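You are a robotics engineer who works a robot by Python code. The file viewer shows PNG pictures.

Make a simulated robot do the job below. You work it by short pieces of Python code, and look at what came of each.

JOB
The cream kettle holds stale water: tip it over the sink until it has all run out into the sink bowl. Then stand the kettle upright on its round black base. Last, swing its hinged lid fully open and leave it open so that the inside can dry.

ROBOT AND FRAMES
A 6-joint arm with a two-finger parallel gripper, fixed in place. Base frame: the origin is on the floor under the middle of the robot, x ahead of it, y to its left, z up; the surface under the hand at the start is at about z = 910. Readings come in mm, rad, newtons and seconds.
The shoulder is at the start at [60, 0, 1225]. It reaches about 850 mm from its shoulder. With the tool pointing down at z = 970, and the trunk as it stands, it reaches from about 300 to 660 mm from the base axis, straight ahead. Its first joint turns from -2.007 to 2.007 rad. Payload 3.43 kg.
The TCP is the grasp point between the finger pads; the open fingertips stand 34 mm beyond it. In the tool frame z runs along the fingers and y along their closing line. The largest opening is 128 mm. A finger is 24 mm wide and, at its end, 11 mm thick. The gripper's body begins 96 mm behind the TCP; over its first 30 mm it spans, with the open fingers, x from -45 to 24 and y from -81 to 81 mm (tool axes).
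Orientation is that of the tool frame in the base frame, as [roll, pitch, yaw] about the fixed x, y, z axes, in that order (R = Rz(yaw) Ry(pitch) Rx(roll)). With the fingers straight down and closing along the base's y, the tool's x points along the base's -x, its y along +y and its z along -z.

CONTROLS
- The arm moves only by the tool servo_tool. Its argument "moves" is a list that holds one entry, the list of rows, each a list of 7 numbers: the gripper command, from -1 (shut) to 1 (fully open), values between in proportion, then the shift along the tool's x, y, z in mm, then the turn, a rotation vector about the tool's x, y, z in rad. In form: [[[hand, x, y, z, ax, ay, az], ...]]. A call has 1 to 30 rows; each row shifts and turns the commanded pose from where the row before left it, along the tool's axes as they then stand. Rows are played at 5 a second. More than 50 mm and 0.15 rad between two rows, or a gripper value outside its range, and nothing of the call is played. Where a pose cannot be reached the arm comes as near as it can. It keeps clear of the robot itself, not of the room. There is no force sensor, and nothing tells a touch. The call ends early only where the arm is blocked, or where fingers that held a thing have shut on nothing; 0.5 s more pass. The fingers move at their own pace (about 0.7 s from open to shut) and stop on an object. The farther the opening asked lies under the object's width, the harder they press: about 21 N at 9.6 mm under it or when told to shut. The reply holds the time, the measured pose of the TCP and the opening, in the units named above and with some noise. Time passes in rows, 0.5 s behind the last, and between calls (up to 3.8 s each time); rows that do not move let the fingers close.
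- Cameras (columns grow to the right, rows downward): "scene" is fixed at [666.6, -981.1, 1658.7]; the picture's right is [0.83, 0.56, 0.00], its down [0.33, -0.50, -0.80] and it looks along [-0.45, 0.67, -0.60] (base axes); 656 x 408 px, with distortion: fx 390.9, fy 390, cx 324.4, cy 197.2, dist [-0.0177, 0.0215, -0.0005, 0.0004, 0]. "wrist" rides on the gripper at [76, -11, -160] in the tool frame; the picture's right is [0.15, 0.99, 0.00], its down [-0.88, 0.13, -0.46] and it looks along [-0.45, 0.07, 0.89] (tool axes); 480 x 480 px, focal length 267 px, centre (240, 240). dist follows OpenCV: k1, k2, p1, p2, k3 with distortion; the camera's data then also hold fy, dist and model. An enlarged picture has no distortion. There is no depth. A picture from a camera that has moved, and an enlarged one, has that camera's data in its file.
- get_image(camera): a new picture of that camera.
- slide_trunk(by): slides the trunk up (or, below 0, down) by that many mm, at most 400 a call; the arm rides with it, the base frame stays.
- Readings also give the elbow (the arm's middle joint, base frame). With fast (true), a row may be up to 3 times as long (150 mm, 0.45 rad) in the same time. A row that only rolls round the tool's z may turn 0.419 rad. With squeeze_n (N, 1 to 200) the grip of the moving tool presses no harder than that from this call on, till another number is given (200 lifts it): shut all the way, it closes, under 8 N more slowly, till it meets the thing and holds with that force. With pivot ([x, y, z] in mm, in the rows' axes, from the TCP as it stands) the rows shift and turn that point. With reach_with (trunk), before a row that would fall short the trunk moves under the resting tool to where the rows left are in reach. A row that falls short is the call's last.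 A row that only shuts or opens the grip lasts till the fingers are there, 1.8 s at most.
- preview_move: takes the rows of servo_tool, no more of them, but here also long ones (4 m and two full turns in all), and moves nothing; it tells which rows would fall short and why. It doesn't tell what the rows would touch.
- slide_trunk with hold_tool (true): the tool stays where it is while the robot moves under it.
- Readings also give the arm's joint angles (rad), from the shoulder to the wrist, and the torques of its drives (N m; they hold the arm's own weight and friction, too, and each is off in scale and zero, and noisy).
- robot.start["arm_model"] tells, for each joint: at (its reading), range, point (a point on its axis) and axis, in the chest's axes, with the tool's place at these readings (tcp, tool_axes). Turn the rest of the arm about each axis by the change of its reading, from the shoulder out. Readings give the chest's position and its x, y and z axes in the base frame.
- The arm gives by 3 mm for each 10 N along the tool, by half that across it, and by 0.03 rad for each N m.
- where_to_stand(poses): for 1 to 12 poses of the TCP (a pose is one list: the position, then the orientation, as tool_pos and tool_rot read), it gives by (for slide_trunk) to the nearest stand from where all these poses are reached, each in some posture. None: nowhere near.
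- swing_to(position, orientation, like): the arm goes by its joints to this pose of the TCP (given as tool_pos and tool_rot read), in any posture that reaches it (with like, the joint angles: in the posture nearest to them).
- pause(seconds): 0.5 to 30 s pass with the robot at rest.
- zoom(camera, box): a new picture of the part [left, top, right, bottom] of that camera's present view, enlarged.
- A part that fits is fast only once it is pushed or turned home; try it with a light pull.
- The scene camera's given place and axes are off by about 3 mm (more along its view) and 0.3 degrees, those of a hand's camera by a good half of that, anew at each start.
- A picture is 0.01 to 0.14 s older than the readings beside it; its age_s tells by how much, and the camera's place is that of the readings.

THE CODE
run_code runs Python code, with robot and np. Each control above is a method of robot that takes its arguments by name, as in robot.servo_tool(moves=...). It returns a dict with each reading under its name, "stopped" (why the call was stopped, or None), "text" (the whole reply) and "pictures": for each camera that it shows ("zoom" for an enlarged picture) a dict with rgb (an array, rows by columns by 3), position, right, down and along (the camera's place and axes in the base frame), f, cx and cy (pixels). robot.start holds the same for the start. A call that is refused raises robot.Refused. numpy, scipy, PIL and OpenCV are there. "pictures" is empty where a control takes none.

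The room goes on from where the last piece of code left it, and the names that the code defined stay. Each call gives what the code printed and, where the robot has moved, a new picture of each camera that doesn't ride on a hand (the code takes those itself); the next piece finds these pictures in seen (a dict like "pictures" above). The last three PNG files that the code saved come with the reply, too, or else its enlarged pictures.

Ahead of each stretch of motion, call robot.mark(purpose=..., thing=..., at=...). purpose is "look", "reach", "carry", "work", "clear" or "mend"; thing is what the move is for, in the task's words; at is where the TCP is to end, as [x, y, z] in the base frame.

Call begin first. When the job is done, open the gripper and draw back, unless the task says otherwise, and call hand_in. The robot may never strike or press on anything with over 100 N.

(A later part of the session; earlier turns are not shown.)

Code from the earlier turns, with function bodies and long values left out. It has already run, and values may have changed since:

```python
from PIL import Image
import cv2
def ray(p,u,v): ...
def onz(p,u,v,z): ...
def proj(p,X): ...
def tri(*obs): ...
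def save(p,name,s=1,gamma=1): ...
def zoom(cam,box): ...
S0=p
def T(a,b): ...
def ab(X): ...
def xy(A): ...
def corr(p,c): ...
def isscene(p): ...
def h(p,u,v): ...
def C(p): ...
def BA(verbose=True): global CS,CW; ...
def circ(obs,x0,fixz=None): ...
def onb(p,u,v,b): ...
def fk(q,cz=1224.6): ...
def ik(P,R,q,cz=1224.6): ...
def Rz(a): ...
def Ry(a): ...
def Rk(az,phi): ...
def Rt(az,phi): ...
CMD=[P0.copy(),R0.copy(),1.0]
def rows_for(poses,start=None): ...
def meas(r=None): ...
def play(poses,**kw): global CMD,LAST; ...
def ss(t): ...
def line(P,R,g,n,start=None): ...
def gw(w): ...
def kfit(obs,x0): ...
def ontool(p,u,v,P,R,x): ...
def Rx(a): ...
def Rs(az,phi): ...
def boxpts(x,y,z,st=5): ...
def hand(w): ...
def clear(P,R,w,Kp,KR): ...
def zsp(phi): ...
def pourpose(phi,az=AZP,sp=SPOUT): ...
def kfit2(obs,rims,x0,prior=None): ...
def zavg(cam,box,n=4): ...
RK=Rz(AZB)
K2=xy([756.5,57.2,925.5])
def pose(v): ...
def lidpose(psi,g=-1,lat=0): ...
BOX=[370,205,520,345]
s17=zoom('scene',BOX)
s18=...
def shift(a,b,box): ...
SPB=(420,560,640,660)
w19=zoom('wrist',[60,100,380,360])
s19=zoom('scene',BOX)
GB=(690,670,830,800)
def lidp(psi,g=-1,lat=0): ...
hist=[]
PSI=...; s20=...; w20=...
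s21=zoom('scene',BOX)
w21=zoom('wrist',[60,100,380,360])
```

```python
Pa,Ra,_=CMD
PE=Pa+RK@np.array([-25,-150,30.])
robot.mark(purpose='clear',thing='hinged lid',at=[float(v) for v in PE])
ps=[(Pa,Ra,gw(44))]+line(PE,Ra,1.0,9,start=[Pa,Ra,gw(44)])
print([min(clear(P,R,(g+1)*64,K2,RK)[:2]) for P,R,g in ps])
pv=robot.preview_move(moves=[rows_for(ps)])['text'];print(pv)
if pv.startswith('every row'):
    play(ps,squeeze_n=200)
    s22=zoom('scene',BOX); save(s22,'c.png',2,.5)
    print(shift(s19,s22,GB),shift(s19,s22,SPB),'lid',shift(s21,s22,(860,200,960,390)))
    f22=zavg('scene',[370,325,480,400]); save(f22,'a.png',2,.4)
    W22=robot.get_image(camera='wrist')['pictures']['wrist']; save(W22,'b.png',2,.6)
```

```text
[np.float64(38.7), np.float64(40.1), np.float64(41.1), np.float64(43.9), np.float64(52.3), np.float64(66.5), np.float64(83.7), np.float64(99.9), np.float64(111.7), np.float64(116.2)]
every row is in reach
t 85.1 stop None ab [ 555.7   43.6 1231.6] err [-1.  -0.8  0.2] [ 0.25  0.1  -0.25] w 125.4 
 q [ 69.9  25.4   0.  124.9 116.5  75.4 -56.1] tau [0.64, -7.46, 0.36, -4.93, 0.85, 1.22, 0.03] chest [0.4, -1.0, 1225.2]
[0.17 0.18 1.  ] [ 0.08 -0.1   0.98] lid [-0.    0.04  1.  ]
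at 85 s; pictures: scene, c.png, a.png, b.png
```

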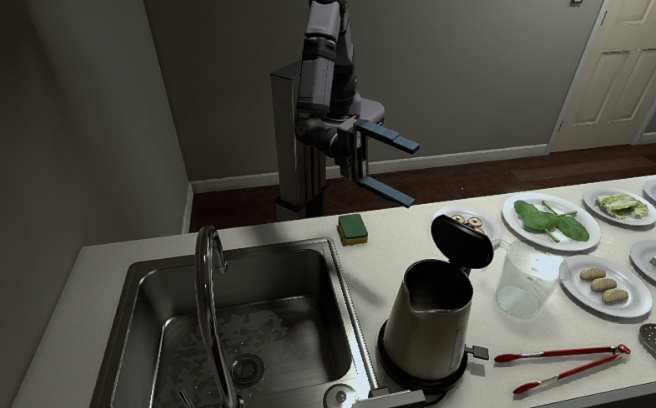

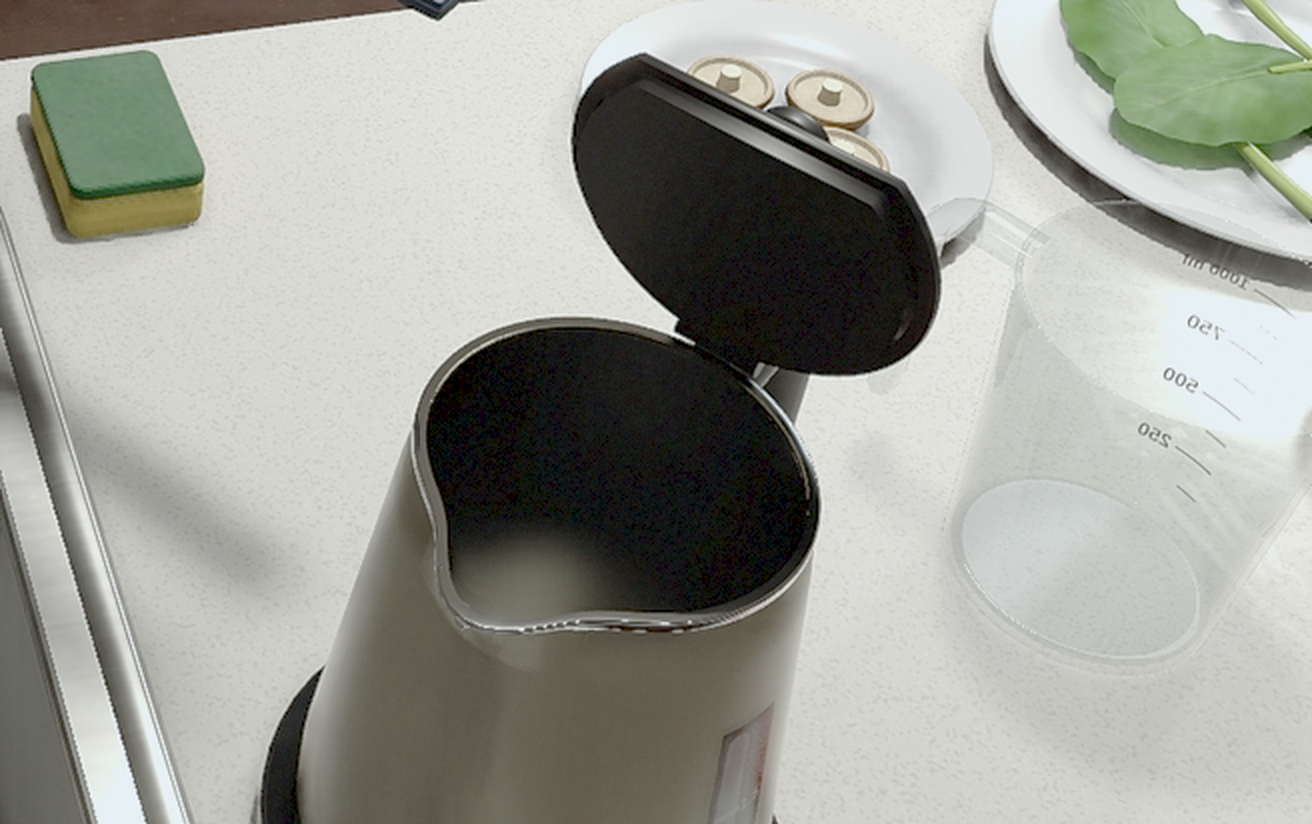

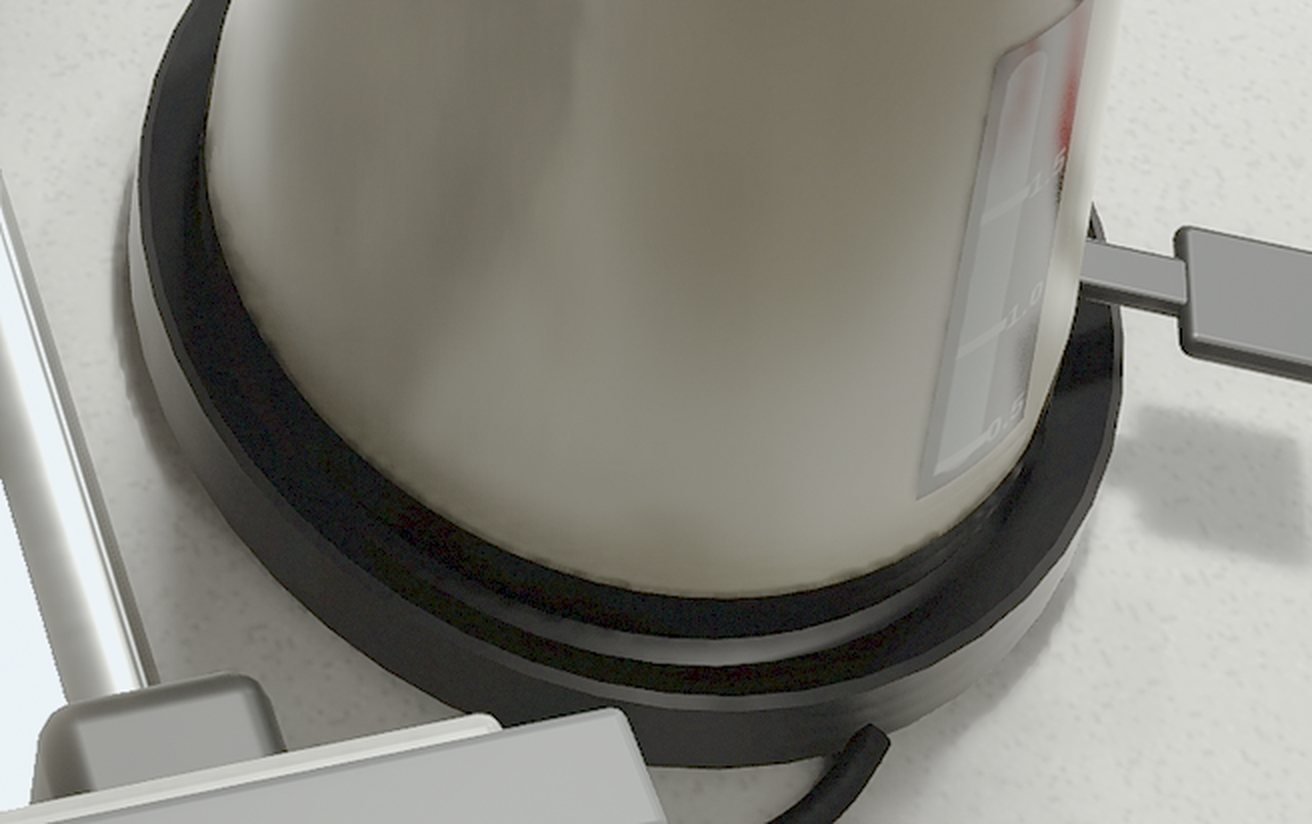

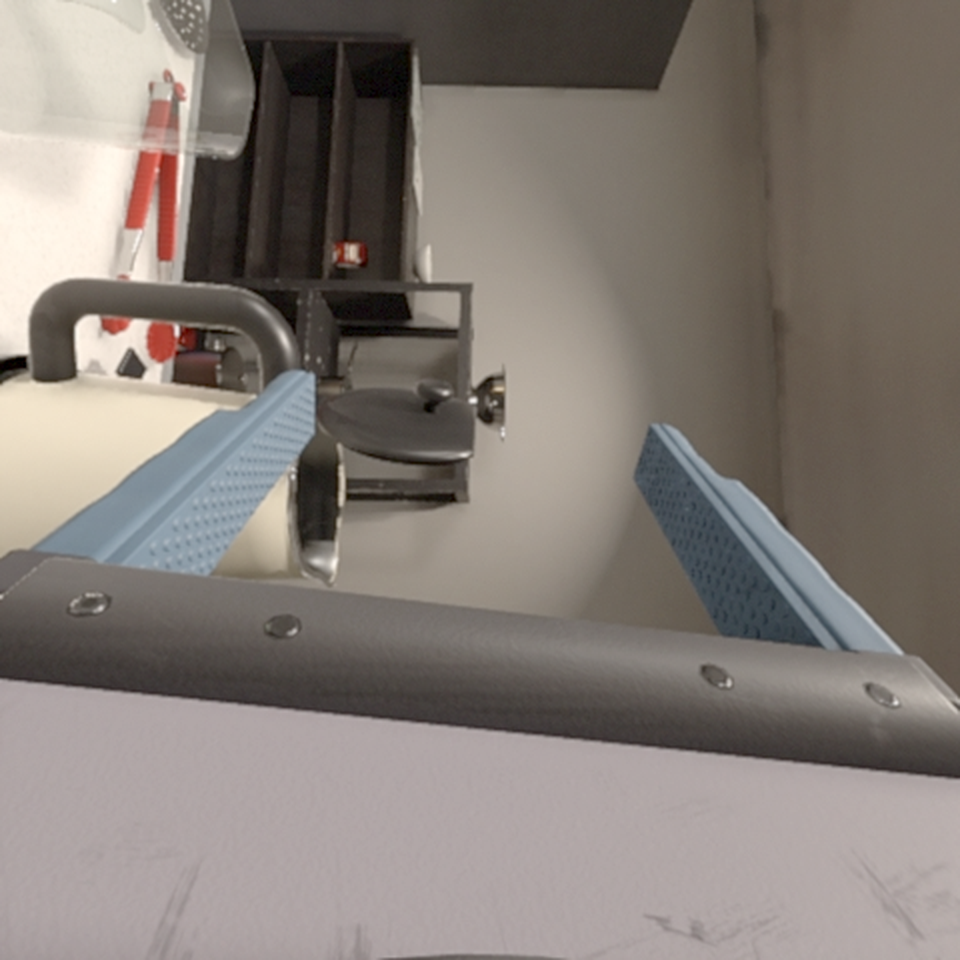

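```python
def inK(p,u,v,lat):
    o,d=ray(C(p),u/2,v/2);o=RK.T@(o-K2);d=RK.T@d;return o+d*(lat-o[1])/d[1]
for nm,p_,c1,c2,hg,sp in [('pressed',s20,(666,33),(921,158),(687,316),(480,600)),('now',s22,(641,53),(905,181),(675,329),(463,628))]:
    # lid height is known (it stands near upright), so intersect with that height
    A=[RK.T@(onz(C(p_),c[0]/2,c[1]/2,925.5+302)-K2) for c in(c1,c2)];H=RK.T@(onz(C(p_),hg[0]/2,hg[1]/2,925.5+198)-K2)
    print(nm,np.mean(A,0).round(1),H.round(1),'lid abs',round(np.degrees(np.arctan2(104,np.mean(A,0)[0]-H[0])),1))
s23=zoom('scene',BOX);print('lid drift',shift(s22,s23,(860,200,960,390)))
SE=robot.get_image(camera='scene')['pictures']['scene']
Image.fromarray(np.vstack([S0['rgb'],SE['rgb']])).resize((1180,1468),Image.LANCZOS).save('a.png')
```

```text
pressed [-65.8  -3.  302. ] [-70.  -15.9 198. ] lid abs 87.7
now [-53.   -2.7 302. ] [-62.3 -15.7 198. ] lid abs 84.9
lid drift [0.   0.01 1.  ]
at 85 s; pictures: a.png
```

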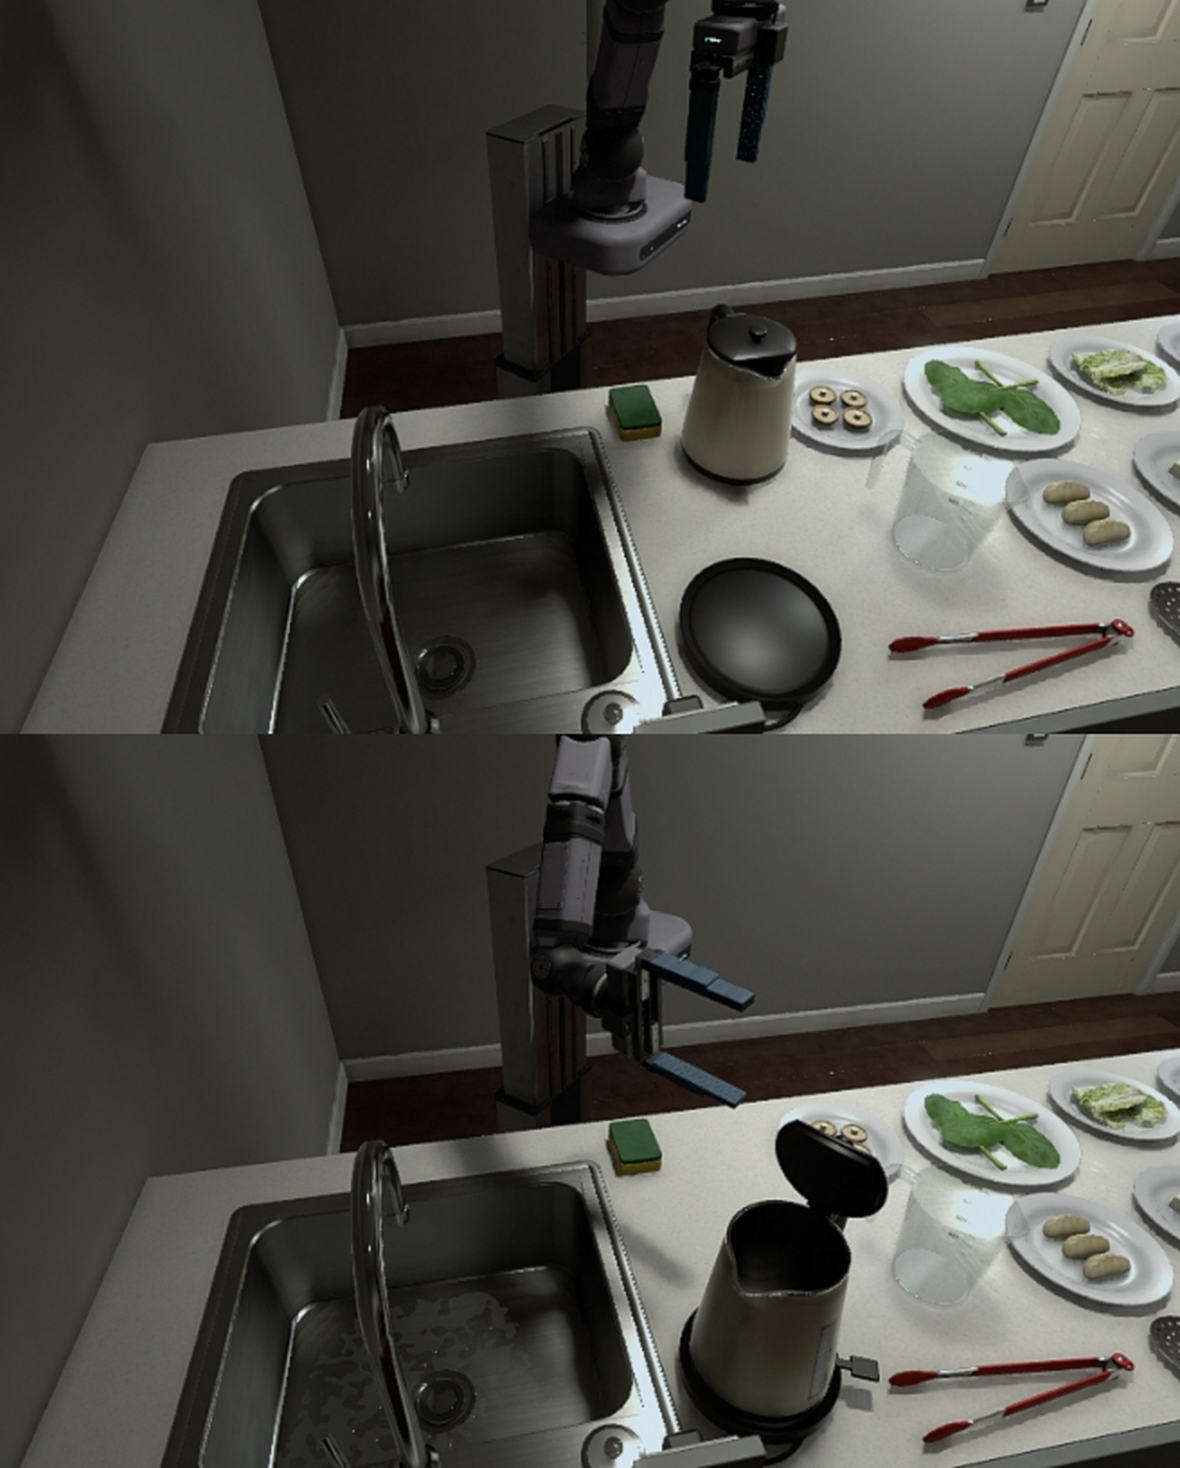

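Request:
hand_in()

```text
Handed in.
```

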